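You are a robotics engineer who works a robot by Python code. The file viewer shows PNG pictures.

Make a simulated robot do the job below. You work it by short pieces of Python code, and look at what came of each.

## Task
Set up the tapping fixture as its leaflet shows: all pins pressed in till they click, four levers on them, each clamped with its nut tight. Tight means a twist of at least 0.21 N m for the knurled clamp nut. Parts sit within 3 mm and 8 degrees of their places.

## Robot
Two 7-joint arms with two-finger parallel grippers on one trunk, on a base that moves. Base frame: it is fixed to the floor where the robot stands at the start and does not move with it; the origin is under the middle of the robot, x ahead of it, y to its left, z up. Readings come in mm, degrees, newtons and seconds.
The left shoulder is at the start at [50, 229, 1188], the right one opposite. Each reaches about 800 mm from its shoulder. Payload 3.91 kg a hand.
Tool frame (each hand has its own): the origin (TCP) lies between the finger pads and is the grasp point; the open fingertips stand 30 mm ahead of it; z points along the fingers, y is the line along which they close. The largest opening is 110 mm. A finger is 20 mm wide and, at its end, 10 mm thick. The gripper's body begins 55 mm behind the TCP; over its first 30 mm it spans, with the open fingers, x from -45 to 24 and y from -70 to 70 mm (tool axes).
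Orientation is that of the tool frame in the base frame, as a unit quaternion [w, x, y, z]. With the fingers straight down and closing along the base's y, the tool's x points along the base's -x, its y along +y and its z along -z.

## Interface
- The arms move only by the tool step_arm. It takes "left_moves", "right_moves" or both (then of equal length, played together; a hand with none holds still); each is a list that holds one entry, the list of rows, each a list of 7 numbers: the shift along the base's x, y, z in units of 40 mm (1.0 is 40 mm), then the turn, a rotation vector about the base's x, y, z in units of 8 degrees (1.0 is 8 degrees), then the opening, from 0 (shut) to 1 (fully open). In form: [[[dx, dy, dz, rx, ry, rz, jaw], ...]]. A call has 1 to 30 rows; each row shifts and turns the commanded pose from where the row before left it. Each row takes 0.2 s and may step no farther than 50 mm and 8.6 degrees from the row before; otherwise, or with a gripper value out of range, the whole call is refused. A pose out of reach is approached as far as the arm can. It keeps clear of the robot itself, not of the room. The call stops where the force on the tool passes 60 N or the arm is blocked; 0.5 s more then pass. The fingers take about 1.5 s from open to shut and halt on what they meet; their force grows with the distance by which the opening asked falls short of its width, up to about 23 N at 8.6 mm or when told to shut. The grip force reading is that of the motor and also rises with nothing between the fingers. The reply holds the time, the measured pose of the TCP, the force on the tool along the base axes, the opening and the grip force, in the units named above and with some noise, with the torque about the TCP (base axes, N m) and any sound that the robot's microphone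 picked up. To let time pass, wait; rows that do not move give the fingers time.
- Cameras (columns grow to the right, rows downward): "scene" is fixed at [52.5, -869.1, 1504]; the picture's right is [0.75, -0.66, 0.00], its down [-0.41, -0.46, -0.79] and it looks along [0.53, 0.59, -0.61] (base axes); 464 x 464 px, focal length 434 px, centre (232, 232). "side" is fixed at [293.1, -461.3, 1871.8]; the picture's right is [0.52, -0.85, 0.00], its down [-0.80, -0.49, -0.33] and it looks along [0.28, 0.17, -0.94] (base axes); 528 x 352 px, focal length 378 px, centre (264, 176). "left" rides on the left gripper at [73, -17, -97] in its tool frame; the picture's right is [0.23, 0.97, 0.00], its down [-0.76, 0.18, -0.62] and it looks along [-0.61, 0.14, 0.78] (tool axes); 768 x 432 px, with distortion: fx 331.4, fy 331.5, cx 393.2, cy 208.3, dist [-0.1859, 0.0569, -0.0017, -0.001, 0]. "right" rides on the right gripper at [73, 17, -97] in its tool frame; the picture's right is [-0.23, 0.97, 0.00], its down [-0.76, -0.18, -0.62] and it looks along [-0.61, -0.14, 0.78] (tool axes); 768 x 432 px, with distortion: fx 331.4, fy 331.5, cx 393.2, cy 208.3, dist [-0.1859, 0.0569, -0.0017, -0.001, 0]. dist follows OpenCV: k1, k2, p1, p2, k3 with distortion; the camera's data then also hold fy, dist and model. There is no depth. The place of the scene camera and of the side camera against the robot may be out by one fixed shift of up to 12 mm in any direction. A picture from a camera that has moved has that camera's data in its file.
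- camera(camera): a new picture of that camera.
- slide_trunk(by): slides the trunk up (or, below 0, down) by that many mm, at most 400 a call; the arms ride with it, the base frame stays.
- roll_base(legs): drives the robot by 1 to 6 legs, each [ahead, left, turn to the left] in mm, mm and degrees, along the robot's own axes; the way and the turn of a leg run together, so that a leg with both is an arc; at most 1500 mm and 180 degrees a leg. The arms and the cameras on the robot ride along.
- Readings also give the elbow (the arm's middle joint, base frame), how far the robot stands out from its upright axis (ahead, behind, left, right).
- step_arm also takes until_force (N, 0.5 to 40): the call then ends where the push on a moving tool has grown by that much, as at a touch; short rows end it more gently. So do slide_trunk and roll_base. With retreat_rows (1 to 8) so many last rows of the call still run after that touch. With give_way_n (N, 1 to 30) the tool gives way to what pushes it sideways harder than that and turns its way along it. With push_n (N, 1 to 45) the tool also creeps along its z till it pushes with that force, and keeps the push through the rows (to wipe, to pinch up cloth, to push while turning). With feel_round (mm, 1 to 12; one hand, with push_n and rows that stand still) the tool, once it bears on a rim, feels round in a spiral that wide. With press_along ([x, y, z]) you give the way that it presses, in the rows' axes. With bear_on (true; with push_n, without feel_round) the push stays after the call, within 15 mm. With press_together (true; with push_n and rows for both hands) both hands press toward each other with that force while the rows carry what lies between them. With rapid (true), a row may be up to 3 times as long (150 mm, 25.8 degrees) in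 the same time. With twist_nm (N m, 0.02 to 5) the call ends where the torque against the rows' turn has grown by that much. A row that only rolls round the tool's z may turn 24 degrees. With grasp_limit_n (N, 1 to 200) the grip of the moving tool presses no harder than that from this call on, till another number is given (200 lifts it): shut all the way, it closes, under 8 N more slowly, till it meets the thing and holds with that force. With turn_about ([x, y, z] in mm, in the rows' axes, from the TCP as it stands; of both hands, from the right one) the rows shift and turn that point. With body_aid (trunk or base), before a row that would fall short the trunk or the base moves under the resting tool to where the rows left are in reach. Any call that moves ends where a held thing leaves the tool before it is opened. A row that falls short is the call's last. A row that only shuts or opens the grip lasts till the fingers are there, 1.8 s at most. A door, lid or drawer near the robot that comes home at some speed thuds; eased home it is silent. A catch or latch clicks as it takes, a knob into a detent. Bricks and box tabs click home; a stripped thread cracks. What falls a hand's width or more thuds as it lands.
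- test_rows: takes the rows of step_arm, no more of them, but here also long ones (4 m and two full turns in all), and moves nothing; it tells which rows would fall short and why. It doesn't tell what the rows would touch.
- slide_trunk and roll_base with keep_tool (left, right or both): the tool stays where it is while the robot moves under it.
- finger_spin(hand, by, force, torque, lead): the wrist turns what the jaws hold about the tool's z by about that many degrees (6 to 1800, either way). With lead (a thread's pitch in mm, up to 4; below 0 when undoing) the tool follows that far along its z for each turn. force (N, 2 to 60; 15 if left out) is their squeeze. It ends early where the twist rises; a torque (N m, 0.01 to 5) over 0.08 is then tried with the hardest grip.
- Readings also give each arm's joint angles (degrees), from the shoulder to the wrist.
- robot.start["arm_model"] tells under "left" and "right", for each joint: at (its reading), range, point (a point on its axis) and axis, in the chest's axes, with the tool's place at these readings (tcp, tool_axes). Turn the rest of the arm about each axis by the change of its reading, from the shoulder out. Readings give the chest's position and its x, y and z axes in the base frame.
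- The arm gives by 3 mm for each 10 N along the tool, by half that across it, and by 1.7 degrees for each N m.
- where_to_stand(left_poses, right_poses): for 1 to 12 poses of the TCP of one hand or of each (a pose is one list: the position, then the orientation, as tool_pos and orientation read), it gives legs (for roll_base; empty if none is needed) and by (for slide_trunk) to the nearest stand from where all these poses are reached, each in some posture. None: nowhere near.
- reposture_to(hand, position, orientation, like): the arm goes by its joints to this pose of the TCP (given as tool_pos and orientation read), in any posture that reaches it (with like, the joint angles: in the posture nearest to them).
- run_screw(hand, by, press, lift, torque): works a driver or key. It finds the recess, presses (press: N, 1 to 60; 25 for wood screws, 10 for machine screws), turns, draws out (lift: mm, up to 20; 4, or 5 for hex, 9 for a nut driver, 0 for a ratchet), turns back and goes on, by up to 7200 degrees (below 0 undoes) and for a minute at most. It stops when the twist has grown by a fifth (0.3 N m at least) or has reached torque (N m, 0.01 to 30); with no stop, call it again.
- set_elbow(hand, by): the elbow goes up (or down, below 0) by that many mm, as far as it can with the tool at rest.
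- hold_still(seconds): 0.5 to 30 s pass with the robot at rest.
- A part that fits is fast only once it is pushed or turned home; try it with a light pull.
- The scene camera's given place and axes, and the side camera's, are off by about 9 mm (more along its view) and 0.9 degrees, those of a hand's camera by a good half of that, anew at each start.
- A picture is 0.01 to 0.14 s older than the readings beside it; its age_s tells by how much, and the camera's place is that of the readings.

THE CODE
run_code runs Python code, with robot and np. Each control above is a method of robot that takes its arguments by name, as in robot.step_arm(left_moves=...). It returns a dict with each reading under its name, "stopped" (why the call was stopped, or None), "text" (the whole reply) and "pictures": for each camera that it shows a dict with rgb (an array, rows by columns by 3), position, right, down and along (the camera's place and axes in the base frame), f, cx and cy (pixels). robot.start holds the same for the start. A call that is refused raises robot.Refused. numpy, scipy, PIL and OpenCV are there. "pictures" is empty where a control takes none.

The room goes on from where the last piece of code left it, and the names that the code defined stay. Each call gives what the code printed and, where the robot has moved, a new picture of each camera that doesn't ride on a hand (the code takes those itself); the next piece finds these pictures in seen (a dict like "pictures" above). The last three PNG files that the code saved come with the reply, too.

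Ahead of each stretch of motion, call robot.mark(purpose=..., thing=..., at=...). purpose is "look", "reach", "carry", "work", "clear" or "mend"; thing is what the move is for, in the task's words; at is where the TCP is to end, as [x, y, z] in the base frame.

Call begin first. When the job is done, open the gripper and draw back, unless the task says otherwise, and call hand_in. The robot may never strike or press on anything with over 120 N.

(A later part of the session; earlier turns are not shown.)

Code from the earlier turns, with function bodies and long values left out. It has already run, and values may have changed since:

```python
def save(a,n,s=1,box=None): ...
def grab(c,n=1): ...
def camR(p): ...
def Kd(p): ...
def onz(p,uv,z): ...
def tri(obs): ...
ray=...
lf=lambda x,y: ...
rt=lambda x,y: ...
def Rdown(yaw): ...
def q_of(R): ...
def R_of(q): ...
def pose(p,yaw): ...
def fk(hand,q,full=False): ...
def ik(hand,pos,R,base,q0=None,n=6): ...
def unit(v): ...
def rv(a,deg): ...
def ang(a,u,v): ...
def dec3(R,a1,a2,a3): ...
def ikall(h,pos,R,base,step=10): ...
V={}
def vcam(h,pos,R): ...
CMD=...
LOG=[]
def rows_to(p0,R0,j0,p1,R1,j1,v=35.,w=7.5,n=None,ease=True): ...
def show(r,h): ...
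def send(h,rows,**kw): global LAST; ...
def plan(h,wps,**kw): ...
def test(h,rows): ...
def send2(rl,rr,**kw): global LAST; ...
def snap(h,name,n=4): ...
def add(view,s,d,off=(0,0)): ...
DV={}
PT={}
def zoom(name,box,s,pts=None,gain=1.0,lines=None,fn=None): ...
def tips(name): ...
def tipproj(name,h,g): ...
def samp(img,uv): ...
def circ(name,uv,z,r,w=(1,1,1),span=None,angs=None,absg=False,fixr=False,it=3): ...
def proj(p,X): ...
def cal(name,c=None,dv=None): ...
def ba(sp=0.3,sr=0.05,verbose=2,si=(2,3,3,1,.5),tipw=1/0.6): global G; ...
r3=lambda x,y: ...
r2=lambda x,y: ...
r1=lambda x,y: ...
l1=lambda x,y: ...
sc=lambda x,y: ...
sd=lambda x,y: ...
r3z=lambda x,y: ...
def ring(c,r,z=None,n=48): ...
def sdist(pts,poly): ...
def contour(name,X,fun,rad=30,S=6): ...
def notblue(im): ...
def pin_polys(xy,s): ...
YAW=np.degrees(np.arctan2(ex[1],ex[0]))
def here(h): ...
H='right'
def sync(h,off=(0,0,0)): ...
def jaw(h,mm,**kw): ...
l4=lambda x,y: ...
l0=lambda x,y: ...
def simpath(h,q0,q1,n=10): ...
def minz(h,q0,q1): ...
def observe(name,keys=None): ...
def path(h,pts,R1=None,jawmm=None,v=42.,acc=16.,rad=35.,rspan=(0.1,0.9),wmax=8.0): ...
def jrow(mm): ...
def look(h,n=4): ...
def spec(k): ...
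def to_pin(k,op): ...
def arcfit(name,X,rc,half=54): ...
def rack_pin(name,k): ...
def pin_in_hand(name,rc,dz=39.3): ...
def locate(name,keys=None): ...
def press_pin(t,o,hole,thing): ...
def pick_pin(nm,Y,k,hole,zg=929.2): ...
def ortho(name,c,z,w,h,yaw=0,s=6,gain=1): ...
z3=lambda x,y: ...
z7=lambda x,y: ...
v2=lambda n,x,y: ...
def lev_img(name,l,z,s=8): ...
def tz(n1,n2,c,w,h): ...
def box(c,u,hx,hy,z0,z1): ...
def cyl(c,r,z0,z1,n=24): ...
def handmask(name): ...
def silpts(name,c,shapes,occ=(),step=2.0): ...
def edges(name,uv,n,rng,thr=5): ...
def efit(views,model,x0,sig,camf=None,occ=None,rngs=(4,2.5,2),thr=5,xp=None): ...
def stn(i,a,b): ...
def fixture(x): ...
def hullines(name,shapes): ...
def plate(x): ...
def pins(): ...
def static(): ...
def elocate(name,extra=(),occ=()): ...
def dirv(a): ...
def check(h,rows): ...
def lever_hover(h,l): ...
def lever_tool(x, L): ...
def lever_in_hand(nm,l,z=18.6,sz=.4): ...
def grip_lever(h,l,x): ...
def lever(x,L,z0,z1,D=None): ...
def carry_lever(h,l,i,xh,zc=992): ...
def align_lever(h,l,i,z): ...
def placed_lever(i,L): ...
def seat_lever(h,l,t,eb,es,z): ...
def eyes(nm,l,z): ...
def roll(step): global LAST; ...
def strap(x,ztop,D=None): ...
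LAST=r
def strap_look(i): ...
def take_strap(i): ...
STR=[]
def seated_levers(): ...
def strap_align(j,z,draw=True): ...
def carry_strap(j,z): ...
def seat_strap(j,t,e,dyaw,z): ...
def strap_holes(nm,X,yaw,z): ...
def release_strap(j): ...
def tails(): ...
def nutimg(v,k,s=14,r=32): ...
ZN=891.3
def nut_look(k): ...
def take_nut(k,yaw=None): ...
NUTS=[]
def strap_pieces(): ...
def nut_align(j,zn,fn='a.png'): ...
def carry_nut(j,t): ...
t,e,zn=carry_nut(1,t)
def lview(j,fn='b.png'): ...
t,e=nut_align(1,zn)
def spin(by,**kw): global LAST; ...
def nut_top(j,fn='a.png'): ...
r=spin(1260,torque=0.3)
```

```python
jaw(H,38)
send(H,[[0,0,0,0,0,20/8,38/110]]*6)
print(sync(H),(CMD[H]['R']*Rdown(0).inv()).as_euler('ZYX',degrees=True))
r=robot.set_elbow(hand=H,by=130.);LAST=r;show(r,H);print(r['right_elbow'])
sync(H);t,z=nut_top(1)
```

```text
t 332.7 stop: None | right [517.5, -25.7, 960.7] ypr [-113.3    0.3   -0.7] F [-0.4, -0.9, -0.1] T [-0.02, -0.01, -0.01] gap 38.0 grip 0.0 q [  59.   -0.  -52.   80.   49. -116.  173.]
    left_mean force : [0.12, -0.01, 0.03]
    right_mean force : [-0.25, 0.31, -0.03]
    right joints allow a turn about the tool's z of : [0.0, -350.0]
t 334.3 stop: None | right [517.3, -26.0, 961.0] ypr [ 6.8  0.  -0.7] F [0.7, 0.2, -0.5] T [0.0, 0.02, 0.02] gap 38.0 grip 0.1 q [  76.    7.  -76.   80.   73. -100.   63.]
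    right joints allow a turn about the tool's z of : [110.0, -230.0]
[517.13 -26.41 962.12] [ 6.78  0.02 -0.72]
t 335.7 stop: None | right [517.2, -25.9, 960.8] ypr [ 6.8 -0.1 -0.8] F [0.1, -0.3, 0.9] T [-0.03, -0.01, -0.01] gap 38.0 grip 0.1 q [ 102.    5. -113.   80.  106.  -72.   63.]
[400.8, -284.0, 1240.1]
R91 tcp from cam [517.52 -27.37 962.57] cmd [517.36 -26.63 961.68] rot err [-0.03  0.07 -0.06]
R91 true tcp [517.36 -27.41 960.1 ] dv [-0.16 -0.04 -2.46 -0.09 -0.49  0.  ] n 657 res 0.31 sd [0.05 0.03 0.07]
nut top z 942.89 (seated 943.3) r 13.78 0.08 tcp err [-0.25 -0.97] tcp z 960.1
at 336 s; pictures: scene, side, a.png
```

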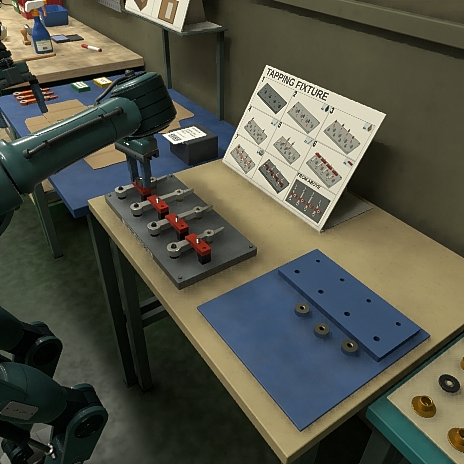

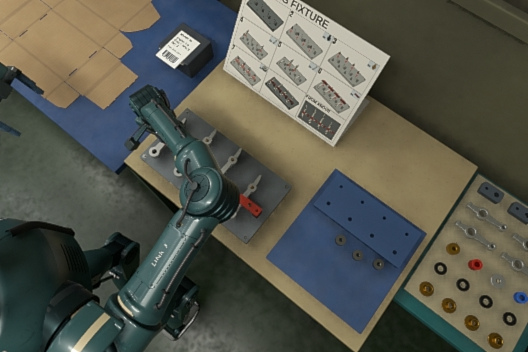

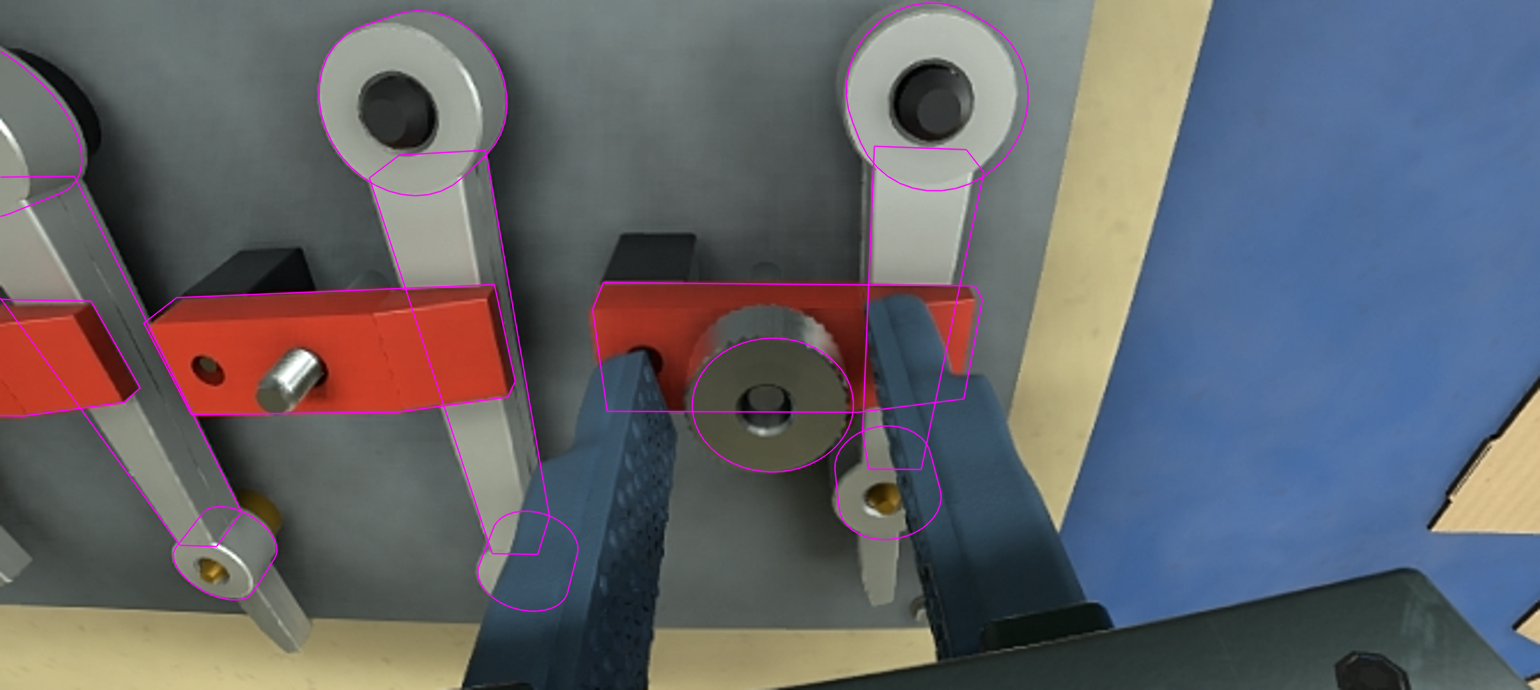

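```python
def level_row(jawmm,dp=(0,0,0)):
    R=CMD[H]['R'];z=R.apply([0,0,1]);w=np.degrees(np.cross(z,[0,0,-1]));return [list(np.array(dp)/40)+list(w/8)+[jawmm/110]]
send(H,level_row(38,(0.2,0,.4))+[[0,0,0,0,0,20/8,38/110]]*5)
r=spin(720,torque=0.3);print(r['text'][-300:])
sync(H);nut_top(1);lview(1)
```

```text
t 337.4 stop: None | right [518.2, -25.8, 962.2] ypr [107.    0.1  -0.1] F [-0.6, 0.8, -0.3] T [-0.01, 0.0, -0.01] gap 38.0 grip 0.1 q [  97.    7. -106.   80.  100.  -77.  -36.]
    right joints allow a turn about the tool's z of : [230.0, -130.0]
t 359.1 stop: it turns too hard, or the strokes slip, at about 0.27 N m | right [516.9, -25.8, 961.4] ypr [-0.1  0.1 -0. ] F [0.0, -0.9, 0.8] T [0.0, 0.02, -0.03] gap 42.7 grip 0.1 q [ 84.   9. -88.  80.  84. -90.  71.]
    left_mean force : [0.21, 0.02, -0.12]
    right_mean force : [-0.08, 0.05, 0.14]
    fingers rolled : 332.0
    strokes : 5
.0, 99.0]
robot x, y, heading: [45.5, -47.0, -0.2]
stands out: [517.0, 295.0, 601.0, 314.0]
chest position: [45.1, -45.8, 1184.6]
chest axes: [[1.0, -0.0018, 0.0], [0.0018, 1.0, 0.0], [0.0, 0.0, 1.0]]
fingers rolled: 332.0
strokes: 5
stopped: it turns too hard, or the strokes slip, at about 0.27 N m
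R92 tcp from cam [517.02 -27.11 961.81] cmd [516.96 -26.45 961.61] rot err [-0.06  0.07 -0.03]
R92 true tcp [516.35 -26.77 961.3 ] dv [-0.67  0.33 -0.51  0.12 -0.35  0.07] n 748 res 0.42 sd [0.04 0.03 0.07]
nut top z 942.6 (seated 943.3) r 13.9 0.14 tcp err [-1.25 -0.33] tcp z 961.3
L93 tcp from cam [ 369.04  278.67 1070.12] cmd [ 369.57  278.69 1070.61] rot err [-0.05 -0.07 -0.01]
at 359 s; pictures: scene, side, a.png, b.png
```

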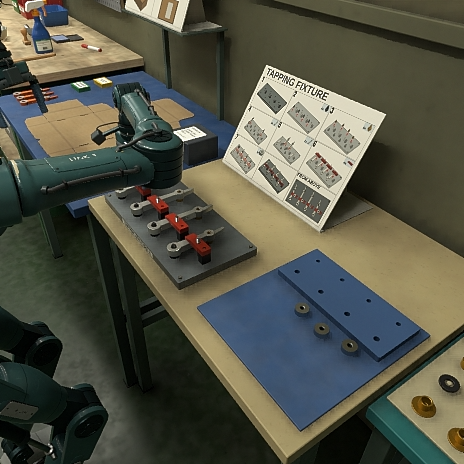

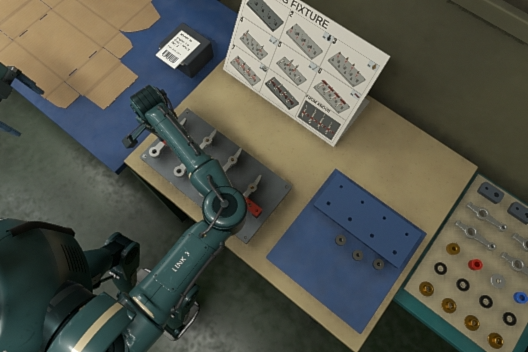

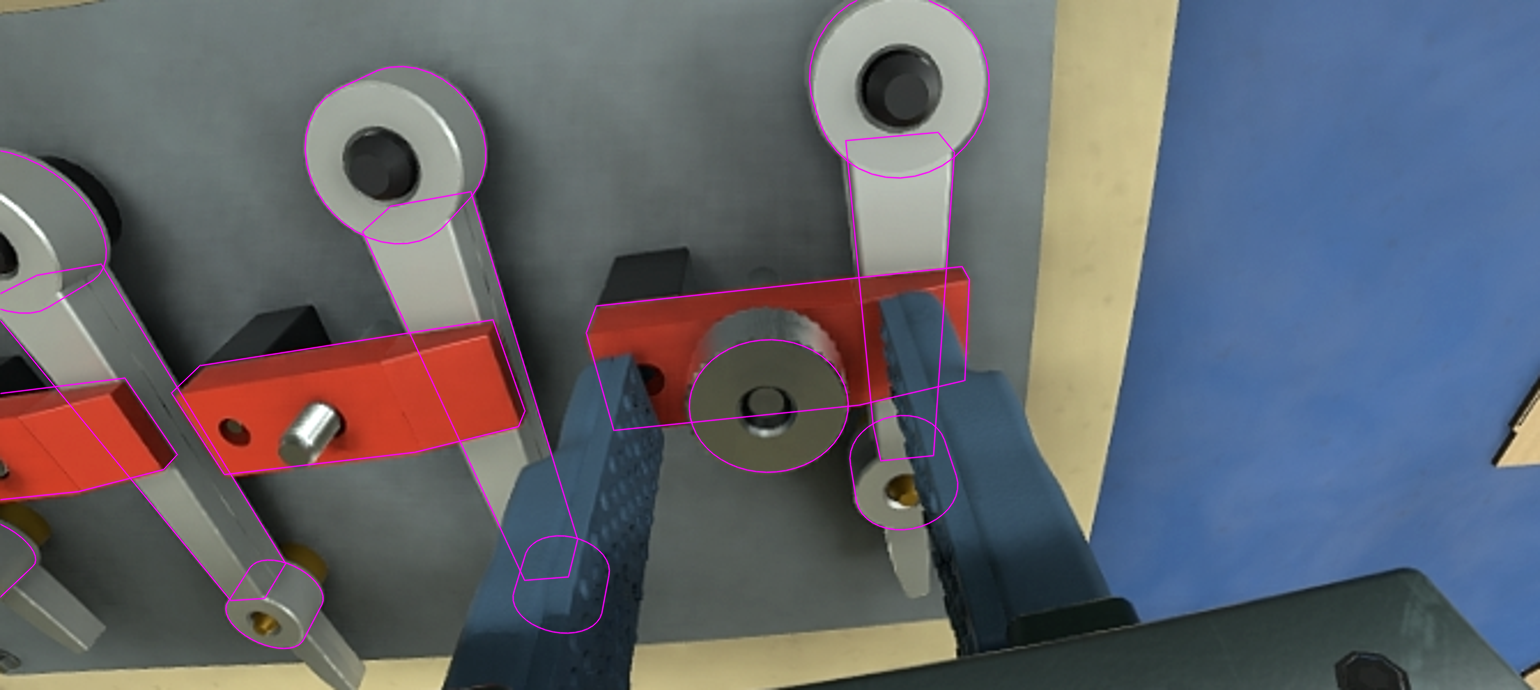

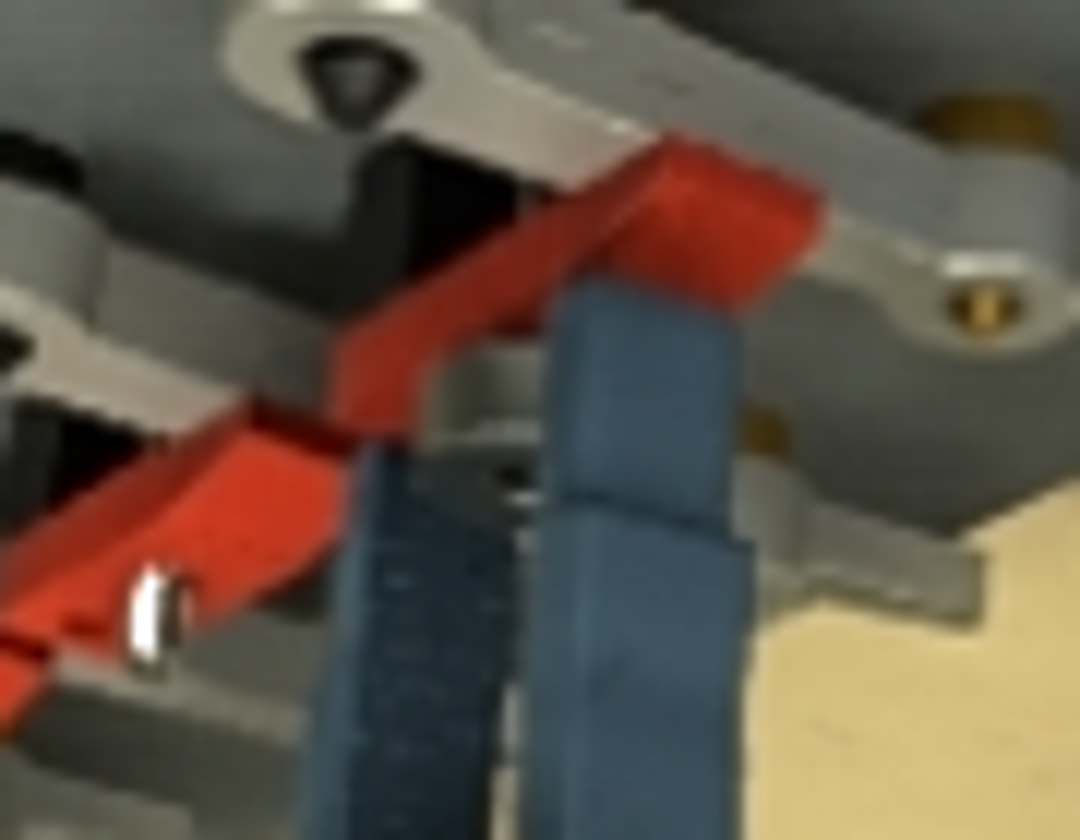

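```python
r=jaw(H,0)
r=send(H,[[0,0,0,0,0,-3/8,0]]*8,twist_nm=0.33);print(r['text'][-300:])
```

```text
t 359.9 stop: None | right [516.9, -25.8, 961.4] ypr [-0.1  0.2 -0. ] F [-0.4, 0.0, 0.9] T [-0.03, 0.0, 0.02] gap 26.8 grip 23.6 q [ 84.   9. -88.  80.  84. -90.  71.]
    left_mean force : [0.18, -0.27, -0.17]
    right_mean force : [0.3, -0.04, -0.02]
    right joints allow a turn about the tool's z of : [100.0, -240.0]
t 362.2 stop: None | right [517.0, -25.7, 961.5] ypr [-23.3   0.1  -0.2] F [0.6, -0.2, 0.3] T [0.02, -0.01, 0.24] gap 26.0 grip 22.9 q [ 83.   9. -87.  80.  83. -91.  94.]
    right joints allow a turn about the tool's z of : [80.0, -260.0]

right joints allow a turn about the tool's z of: [80.0, -260.0]
trunk travel left (down, up): [-404.0, 99.0]
robot x, y, heading: [45.5, -47.0, -0.2]
stands out: [520.0, 295.0, 601.0, 315.0]
chest position: [45.1, -45.8, 1184.6]
chest axes: [[1.0, -0.0018, 0.0], [0.0018, 1.0, 0.0], [0.0, 0.0, 1.0]]
at 362 s; pictures: scene, side
```

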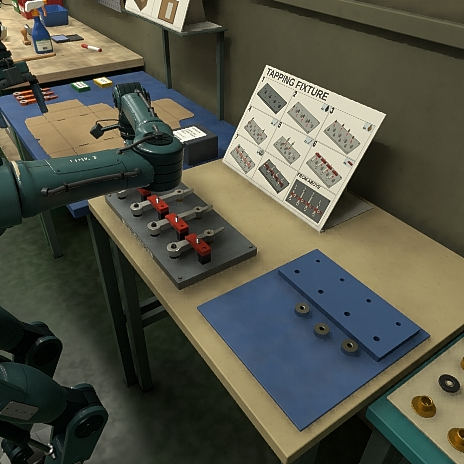

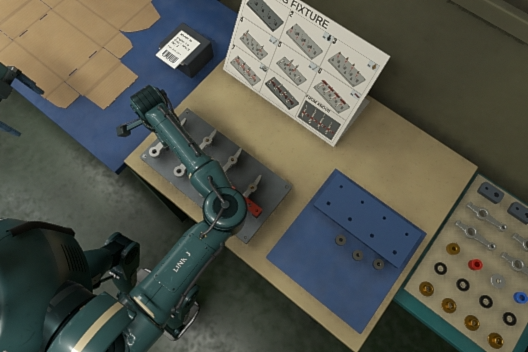

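```python
def tq(n=3):
    global LAST
    out=[LAST[H+'_torque'][2]]
    for i in range(n):
        r=robot.hold_still(seconds=0.5);LAST=r;out.append(r[H+'_torque'][2])
    print('torque',out,np.mean(out).round(3));return r
print(tq(2)['text'])
```

```text
torque [0.24, 0.19, 0.12] 0.183
time: 363.2
left_tool_pos: [370.2, 278.7, 1071.1]
left_orientation: [0.123, 0.601, 0.784, -0.097]
left_contact_force: [0.3, -0.7, 0.6]
left_mean force: [-0.23, -0.24, -0.05]
left_torque: [0.0, -0.01, 0.01]
left_finger_gap: 109.5
left_grasp_force: 0.0
left_joint angles: [88.4, 91.6, -74.1, 126.9, 110.0, -87.2, -37.7]
left_elbow: [109.0, 493.1, 1188.6]
right_tool_pos: [517.0, -25.7, 961.5]
right_orientation: [-0.001, 0.204, 0.979, 0.0]
right_contact_force: [-0.3, -0.1, -0.2]
right_mean force: [0.43, -0.25, -0.22]
right_torque: [0.06, 0.02, 0.12]
right_finger_gap: 26.1
right_grasp_force: 23.0
right_joint angles: [83.0, 8.8, -86.6, 80.4, 82.9, -91.3, 94.8]
right_elbow: [402.5, -302.0, 1147.4]
trunk travel left (down, up): [-404.0, 99.0]
robot x, y, heading: [45.5, -47.0, -0.2]
stands out: [520.0, 295.0, 601.0, 315.0]
chest position: [45.1, -45.8, 1184.6]
chest axes: [[1.0, -0.0018, 0.0], [0.0018, 1.0, 0.0], [0.0, 0.0, 1.0]]
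at 363 s; pictures: scene, side
```

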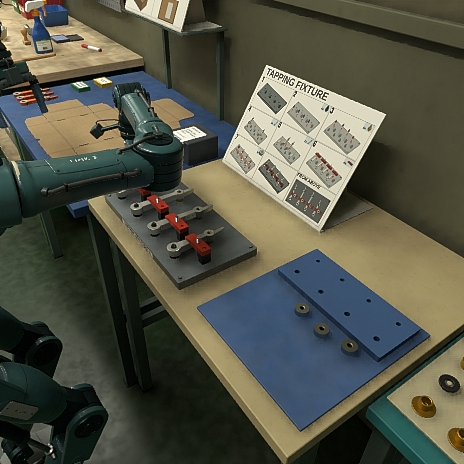

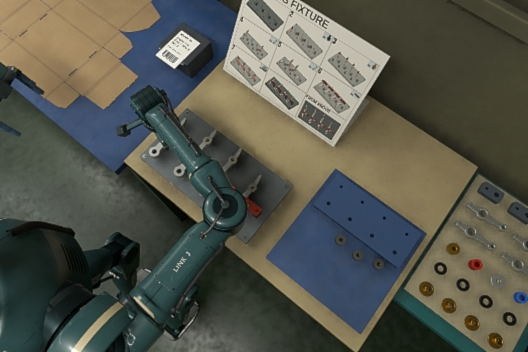

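```python
nm=look(H,8);print(nm)
def knurl(nm,z=943.3,j=1):
    c=cal(nm);g=stn(j,44,-28);a0=np.degrees(np.arctan2(*(c['position']-g)[1::-1]))
    u,X,r,e=circ(nm,proj(c,np.r_[g[:2],z])[0],z,13.6,absg=True,span=2,angs=a0+np.r_[np.arange(-60,61,5),np.arange(120,241,5)],it=3)
    A=np.radians(np.arange(0,360,.25));Rr=np.arange(11,19,.04)
    P_=np.stack([X[0]+Rr[:,None]*np.cos(A),X[1]+Rr[:,None]*np.sin(A),np.full((len(Rr),len(A)),z)],2)
    return np.clip(samp(V[nm]['rgb'],proj(c,P_.reshape(-1,3))).reshape(len(Rr),len(A),3)*1.6,0,255)
save(np.vstack([knurl('R91'),knurl('R92'),knurl(nm)]),'a.png')
```

```text
R94 tcp from cam [517.4  -26.75 962.11] cmd [516.96 -26.45 961.61] rot err [-0.15  0.09  0.52]
R94
at 363 s; pictures: a.png
```

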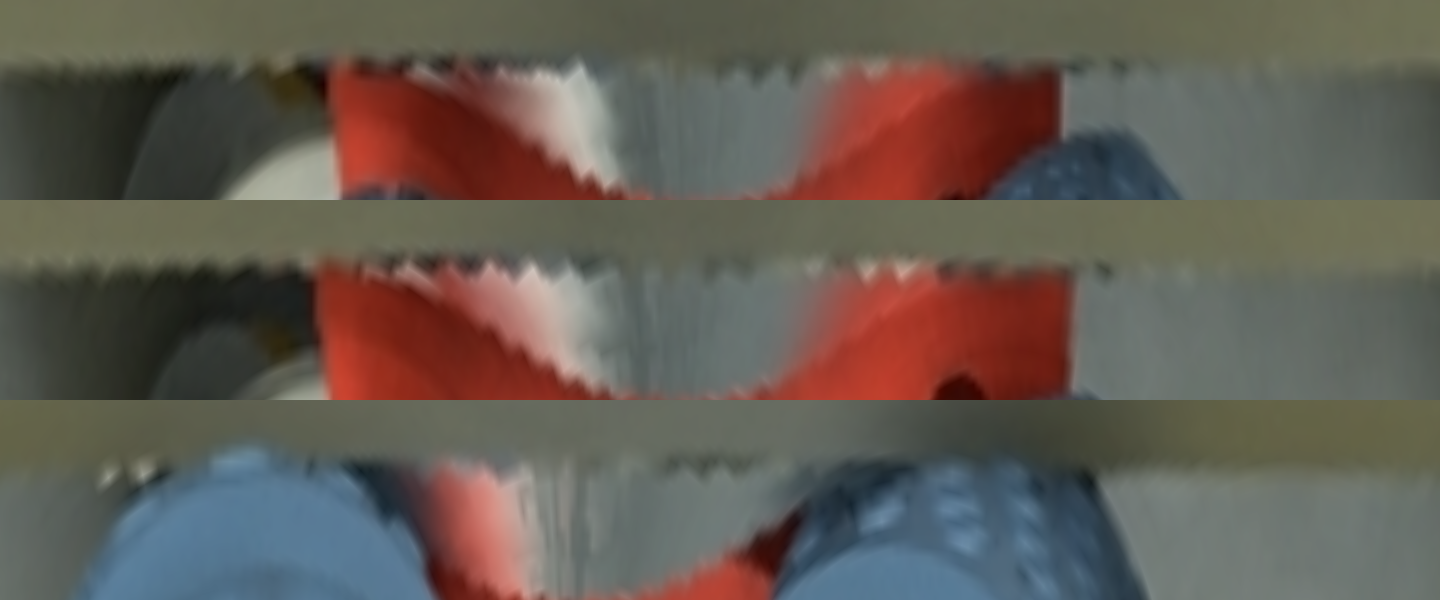

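```python
print(PT['N1'],PT['N2'],PT['N3'],PT['N4'],ZN)
from PIL import Image
for cam,fn in (('scene','a.png'),('side','b.png')):
    r=robot.camera(camera=cam); im=r['pictures'][cam]['rgb']
    Image.fromarray(im).resize((im.shape[1]*2,im.shape[0]*2),Image.LANCZOS).save(fn)
```

```text
[ 514.11 -455.86  891.19] [ 539.34 -548.08  891.16] [ 528.11 -604.31  891.22] [ 535.53 -660.21  891.25] 891.3
at 363 s; pictures: a.png, b.png
```

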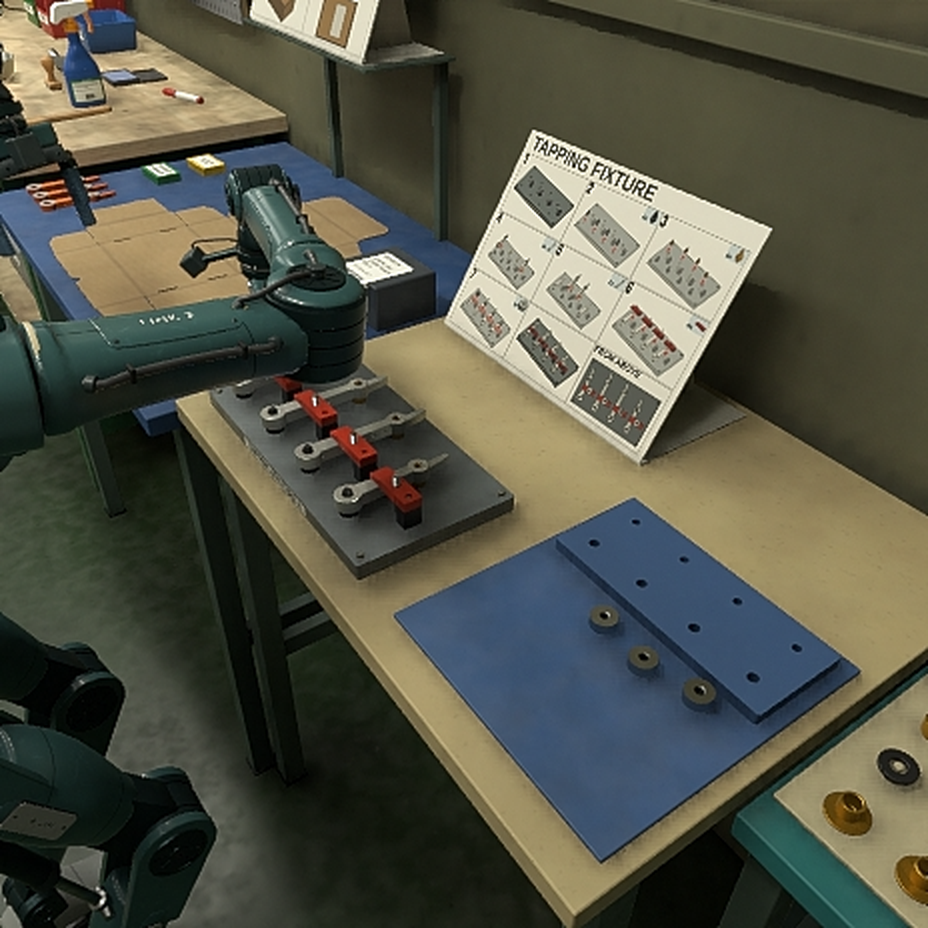

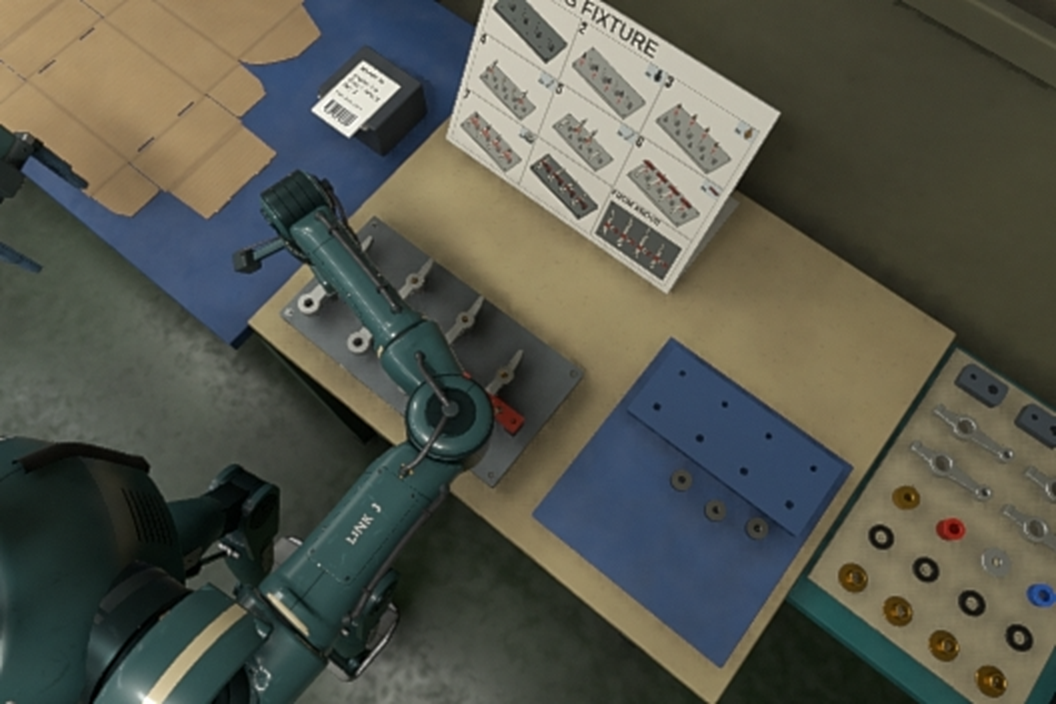

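```python
robot.mark(purpose='clear',thing='knurled clamp nut',at=[517,-26,961.5])
jaw(H,37); sync(H)
NUTS.append(cyl(stn(1,44,-28),14.5,927.6,943.5)); print(len(NUTS))
t,d=take_nut('N2')
```

```text
t 363.8 stop: None | right [517.1, -25.8, 961.5] ypr [-24.1   0.2  -0.2] F [-0.4, 0.9, 0.8] T [-0.05, -0.01, 0.0] gap 37.1 grip 0.1 q [ 83.   9. -86.  80.  83. -91.  95.]
    left_mean force : [-0.01, 0.1, -0.05]
    right_mean force : [0.35, 0.31, -0.28]
    right joints allow a turn about the tool's z of : [80.0, -260.0]
1
t 367.6 stop: None | right [537.9, -546.7, 931.8] ypr [-6.7  0.1 -0. ] F [-0.1, 1.1, 0.2] T [0.01, 0.0, 0.0] gap 37.1 grip 0.0 q [ 80.  65. -86.  69.  88. -84.  11.]
    right joints allow a turn about the tool's z of : [160.0, -180.0]
R95 tcp from cam [ 539.22 -547.12  931.14] cmd [ 539.34 -548.08  932.  ] rot err [ 0.02  0.21 -0.  ]
R95 ['N3', 'N4', 'Hk1', 'Hk2', 'Hk4'] true tcp [ 539.16 -548.4   931.6 ] dv [-0.06 -1.28  0.46 -0.01  0.    0.08] max px 0.438
nut [ 539.37 -547.93  891.3 ] 13.57 0.07 was [ 539.34 -548.08  891.16]
t 369.0 stop: None | right [541.3, -547.1, 909.7] ypr [-6.7  0.1 -0. ] F [0.1, 0.4, 0.0] T [0.02, 0.0, -0.03] gap 37.1 grip 0.1 q [ 77.  64. -86.  68.  88. -81.  10.]
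    right joints allow a turn about the tool's z of : [160.0, -180.0]
R96 tcp from cam [ 539.49 -547.52  908.87] cmd [ 539.37 -547.93  909.1 ] rot err [-0.08  0.13  0.13]
R96 ['N3', 'Hk1', 'Hk2', 'Hk4'] true tcp [ 540.04 -548.35  908.62] dv [ 0.54 -0.83 -0.25  0.07 -0.    0.  ] max px 0.258
nut [ 539.31 -547.97  891.3 ] 13.56 0.04 was [ 539.34 -548.08  891.16]
off [-0.73  0.39]
at 369 s; pictures: scene, side, a.png
```

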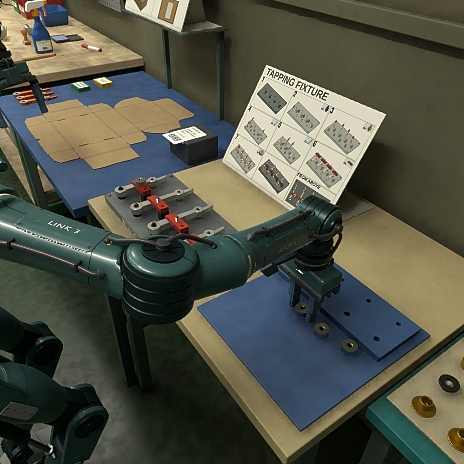

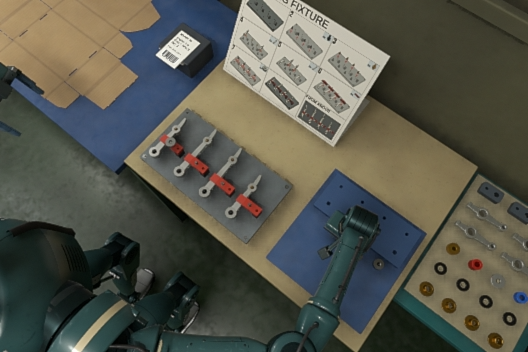

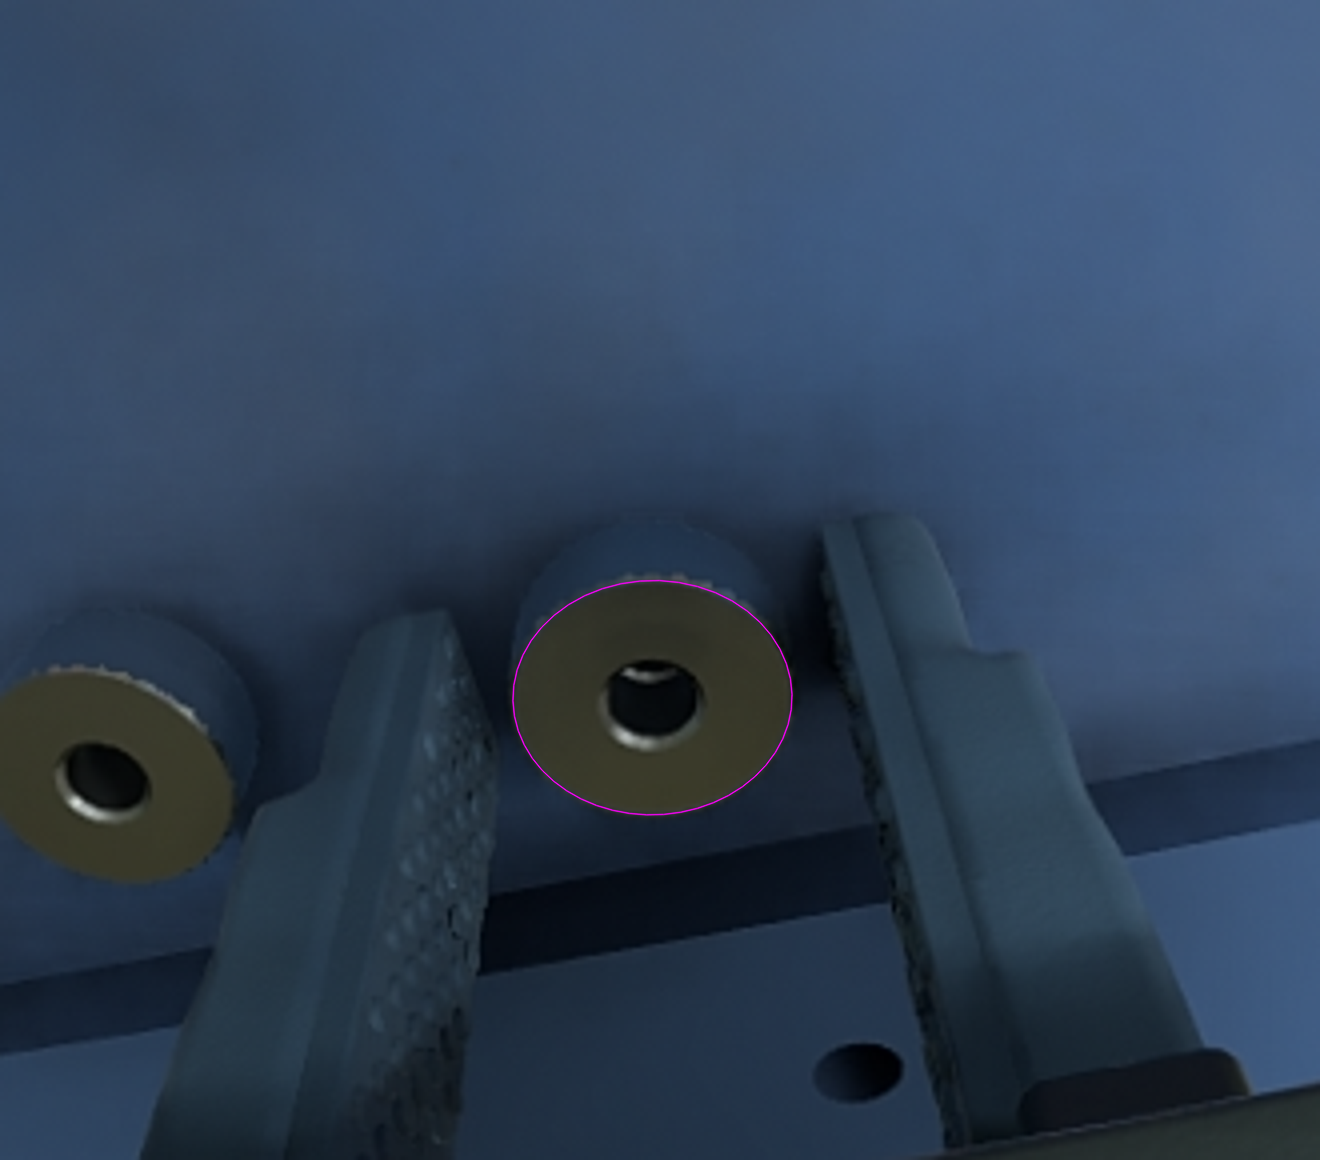

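```python
def carry_nut(j,t,yaw):
    r=jaw(H,0);assert 25<r[H+'_finger_gap']<29.5
    p=CMD[H]['p'];g=stn(j,44,-28)[:2];zn=t[2]-ZN
    robot.mark(purpose='carry',thing='knurled clamp nut',at=[*g,966])
    send(H,check(H,path(H,[[p[0],p[1],1003],[*g,1003],[*g,978]],yaw,0,rad=[45,15],v=38,acc=12,rspan=(.08,.95))))
    return zn
zn=carry_nut(2,t,YAW+90)
t,e=nut_align(2,zn)
```

```text
t 369.8 stop: None | right [539.7, -546.4, 909.5] ypr [-6.7  0.1 -0. ] F [0.4, 0.4, 0.0] T [0.0, 0.02, 0.01] gap 26.3 grip 23.2 q [ 77.  64. -86.  68.  88. -81.  10.]
    left_mean force : [0.36, -0.08, 0.13]
    right_mean force : [-0.15, -0.31, -0.2]
    right joints allow a turn about the tool's z of : [160.0, -180.0]
t 373.8 stop: None | right [505.9, -116.3, 979.1] ypr [83.2 -0.2  0. ] F [0.6, -0.6, -0.1] T [-0.02, 0.04, -0.02] gap 26.3 grip 22.8 q [ 85.  26. -86.  95.  86. -92. -14.]
    right joints allow a turn about the tool's z of : [180.0, -150.0]
R97 tcp from cam [ 504.56 -117.2   979.08] cmd [ 506.62 -117.94  978.  ] rot err [-0.04 -0.05 -0.02]
R97 true tcp [ 505.   -116.54  979.19] dv [ 0.44  0.66  0.11 -0.02 -0.28  0.09] n 299 res 0.25 sd [0.07 0.05 0.07]
nut-tcp [-0.27 -1.16] r 13.46 0.05 nut err [-1.88  0.24] tcp err [-1.62  1.4 ]
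at 374 s; pictures: scene, side, a.png
```

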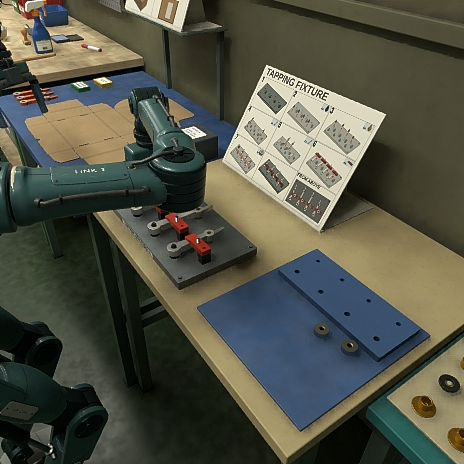

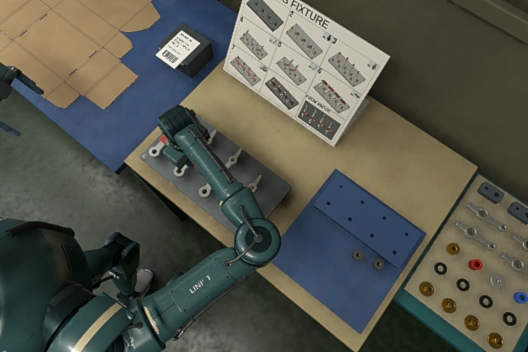

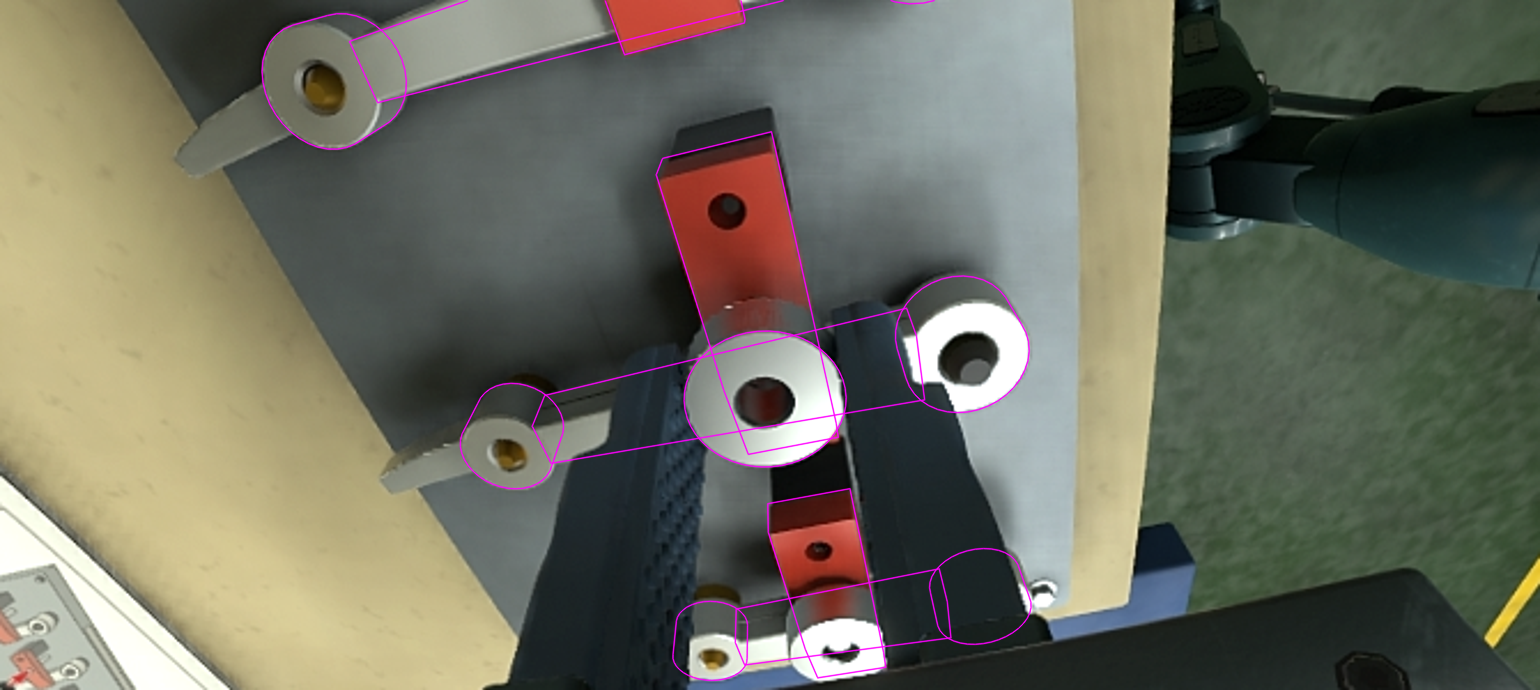

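```python
def lower_nut(j,t,e,zn):
    CMD[H]['p']=t.copy()
    r=send(H,[[-e[0]/40,-e[1]/40,-1/40,0,0,0,0]]+[[0,0,-1.6/40,0,0,0,0]]*10,until_force=4)
    sync(H)
    return nut_align(j,zn)
t,e=lower_nut(2,t,e+[0,.2],zn)
```

```text
t 375.7 stop: stopped in row 7 (right hand): the force on the tool changed by as much as was asked; the commanded pose now lies on the row's line, as far along as the tool got | right [507.6, -116.1, 973.8] ypr [83.2 -0.2  0.2] F [-2.2, 0.3, -1.0] T [0.04, 0.06, 0.01] gap 26.3 grip 23.2 q [ 84.  25. -87.  95.  85. -91. -14.]
    right joints allow a turn about the tool's z of : [190.0, -150.0]
    stopped in row 7 (right hand) : the force on the tool changed by as much as was asked; the commanded pose now lies on the row's line, as far along as the tool got
R98 tcp from cam [ 507.58 -117.03  973.29] cmd [ 507.59 -116.56  973.54] rot err [-0.05 -0.07 -0.02]
R98 true tcp [ 506.44 -116.67  973.07] dv [-1.13  0.36 -0.22 -0.34 -0.33  0.03] n 275 res 0.31 sd [0.06 0.09 0.06]
nut-tcp [-0.25 -1.24] r 13.44 0.05 nut err [-0.43  0.04] tcp err [-0.18  1.27]
at 376 s; pictures: scene, side, a.png
```

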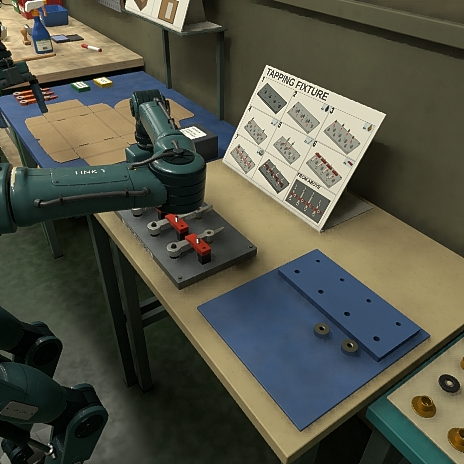

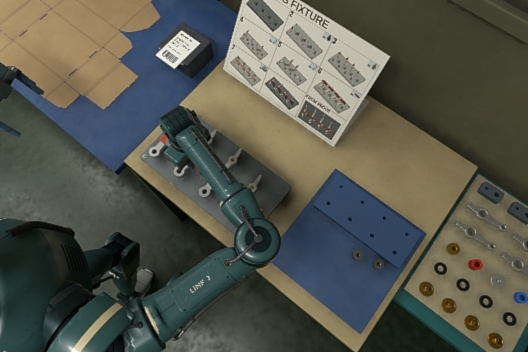

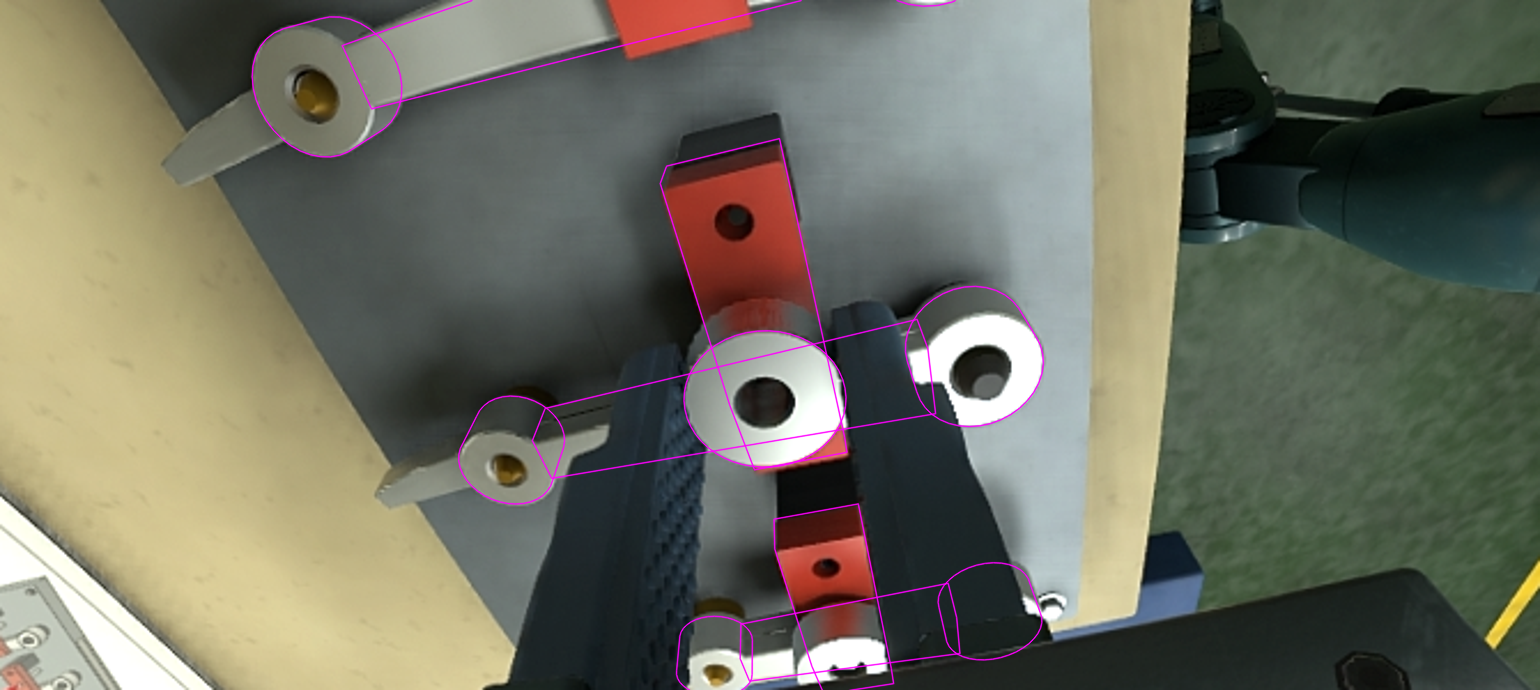

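```python
print(LAST['text'])
r=robot.hold_still(seconds=0.6);print(r['right_mean force'],r['right_torque'],r['right_tool_pos'])
lview(2)
for L in LOG[-22:]:
    print(L['time'],L['stopped'] and L['stopped'][:30],L['right_tool_pos'],L['right_contact_force'],L['right_torque'],L['right_finger_gap'])
```

```text
time: 375.7
left_tool_pos: [370.0, 278.8, 1071.1]
left_orientation: [0.124, 0.6, 0.784, -0.096]
left_contact_force: [1.4, -0.2, -0.6]
left_torque: [0.02, -0.03, -0.01]
left_finger_gap: 109.5
left_grasp_force: 0.2
left_joint angles: [88.3, 91.6, -74.2, 126.9, 110.0, -87.1, -37.7]
left_elbow: [107.6, 492.5, 1189.4]
right_tool_pos: [507.6, -116.1, 973.8]
right_orientation: [0.0, -0.664, 0.748, 0.002]
right_contact_force: [-2.2, 0.3, -1.0]
right_torque: [0.04, 0.06, 0.01]
right_finger_gap: 26.3
right_grasp_force: 23.2
right_joint angles: [84.4, 25.4, -86.6, 94.8, 85.2, -91.3, -14.1]
right_elbow: [380.5, -388.9, 1160.0]
right joints allow a turn about the tool's z of: [190.0, -150.0]
trunk travel left (down, up): [-405.0, 98.0]
robot x, y, heading: [45.5, -47.0, -0.2]
stands out: [521.0, 295.0, 601.0, 403.0]
chest position: [46.1, -45.8, 1183.8]
chest axes: [[1.0, -0.0018, 0.0001], [0.0018, 1.0, -0.0001], [-0.0001, 0.0001, 1.0]]
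stopped in row 7 (right hand): the force on the tool changed by as much as was asked; the commanded pose now lies on the row's line, as far along as the tool got
[-1.87, 1.11, -1.16] [0.05, 0.07, -0.04] [507.6, -116.1, 973.9]
L99 tcp from cam [ 368.97  278.77 1070.14] cmd [ 369.57  278.69 1070.61] rot err [-0.05 -0.09 -0.  ]
241.4 None [425.4, -666.6, 927.8] [0.6, 1.0, 0.1] [0.0, -0.01, -0.04] 30.7
242.8 None [427.0, -663.3, 907.9] [-0.4, 0.3, 1.2] [0.03, 0.01, 0.0] 30.7
243.3 None [427.0, -663.3, 908.0] [0.5, 0.1, 0.7] [-0.02, 0.02, 0.01] 22.0
246.9 None [485.8, -299.7, 976.8] [-0.5, 0.4, -1.2] [-0.03, -0.01, 0.01] 22.0
250.0 stopped in row 13 (right hand) [484.7, -301.6, 948.6] [1.7, -0.2, 0.8] [-0.05, -0.03, 0.0] 22.0
250.6 None [484.6, -301.6, 948.5] [0.2, 0.8, -1.1] [0.02, 0.01, 0.02] 30.7
254.3 None [513.6, -455.9, 931.1] [0.6, -0.2, 0.5] [-0.03, 0.01, 0.02] 37.0
255.7 None [515.1, -455.1, 910.4] [0.4, -0.3, -0.7] [0.01, 0.02, 0.04] 37.0
256.5 None [515.1, -455.0, 910.5] [0.6, -0.5, -0.7] [0.0, 0.01, 0.03] 26.6
260.3 None [519.2, -25.3, 978.0] [0.0, -0.3, -0.6] [0.02, 0.01, -0.01] 26.6
262.9 stopped in row 10 (right hand) [518.0, -26.3, 966.1] [-0.3, -0.2, 0.0] [-0.04, 0.01, 0.03] 26.6
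332.7 None [517.5, -25.7, 960.7] [-0.4, -0.9, -0.1] [-0.02, -0.01, -0.01] 38.0
334.3 None [517.3, -26.0, 961.0] [0.7, 0.2, -0.5] [0.0, 0.02, 0.02] 38.0
337.4 None [518.2, -25.8, 962.2] [-0.6, 0.8, -0.3] [-0.01, 0.0, -0.01] 38.0
359.9 None [516.9, -25.8, 961.4] [-0.4, 0.0, 0.9] [-0.03, 0.0, 0.02] 26.8
362.2 None [517.0, -25.7, 961.5] [0.6, -0.2, 0.3] [0.02, -0.01, 0.24] 26.0
363.8 None [517.1, -25.8, 961.5] [-0.4, 0.9, 0.8] [-0.05, -0.01, 0.0] 37.1
367.6 None [537.9, -546.7, 931.8] [-0.1, 1.1, 0.2] [0.01, 0.0, 0.0] 37.1
369.0 None [541.3, -547.1, 909.7] [0.1, 0.4, 0.0] [0.02, 0.0, -0.03] 37.1
369.8 None [539.7, -546.4, 909.5] [0.4, 0.4, 0.0] [0.0, 0.02, 0.01] 26.3
373.8 None [505.9, -116.3, 979.1] [0.6, -0.6, -0.1] [-0.02, 0.04, -0.02] 26.3
375.7 stopped in row 7 (right hand): [507.6, -116.1, 973.8] [-2.2, 0.3, -1.0] [0.04, 0.06, 0.01] 26.3
at 376 s; pictures: scene, side, b.png
```

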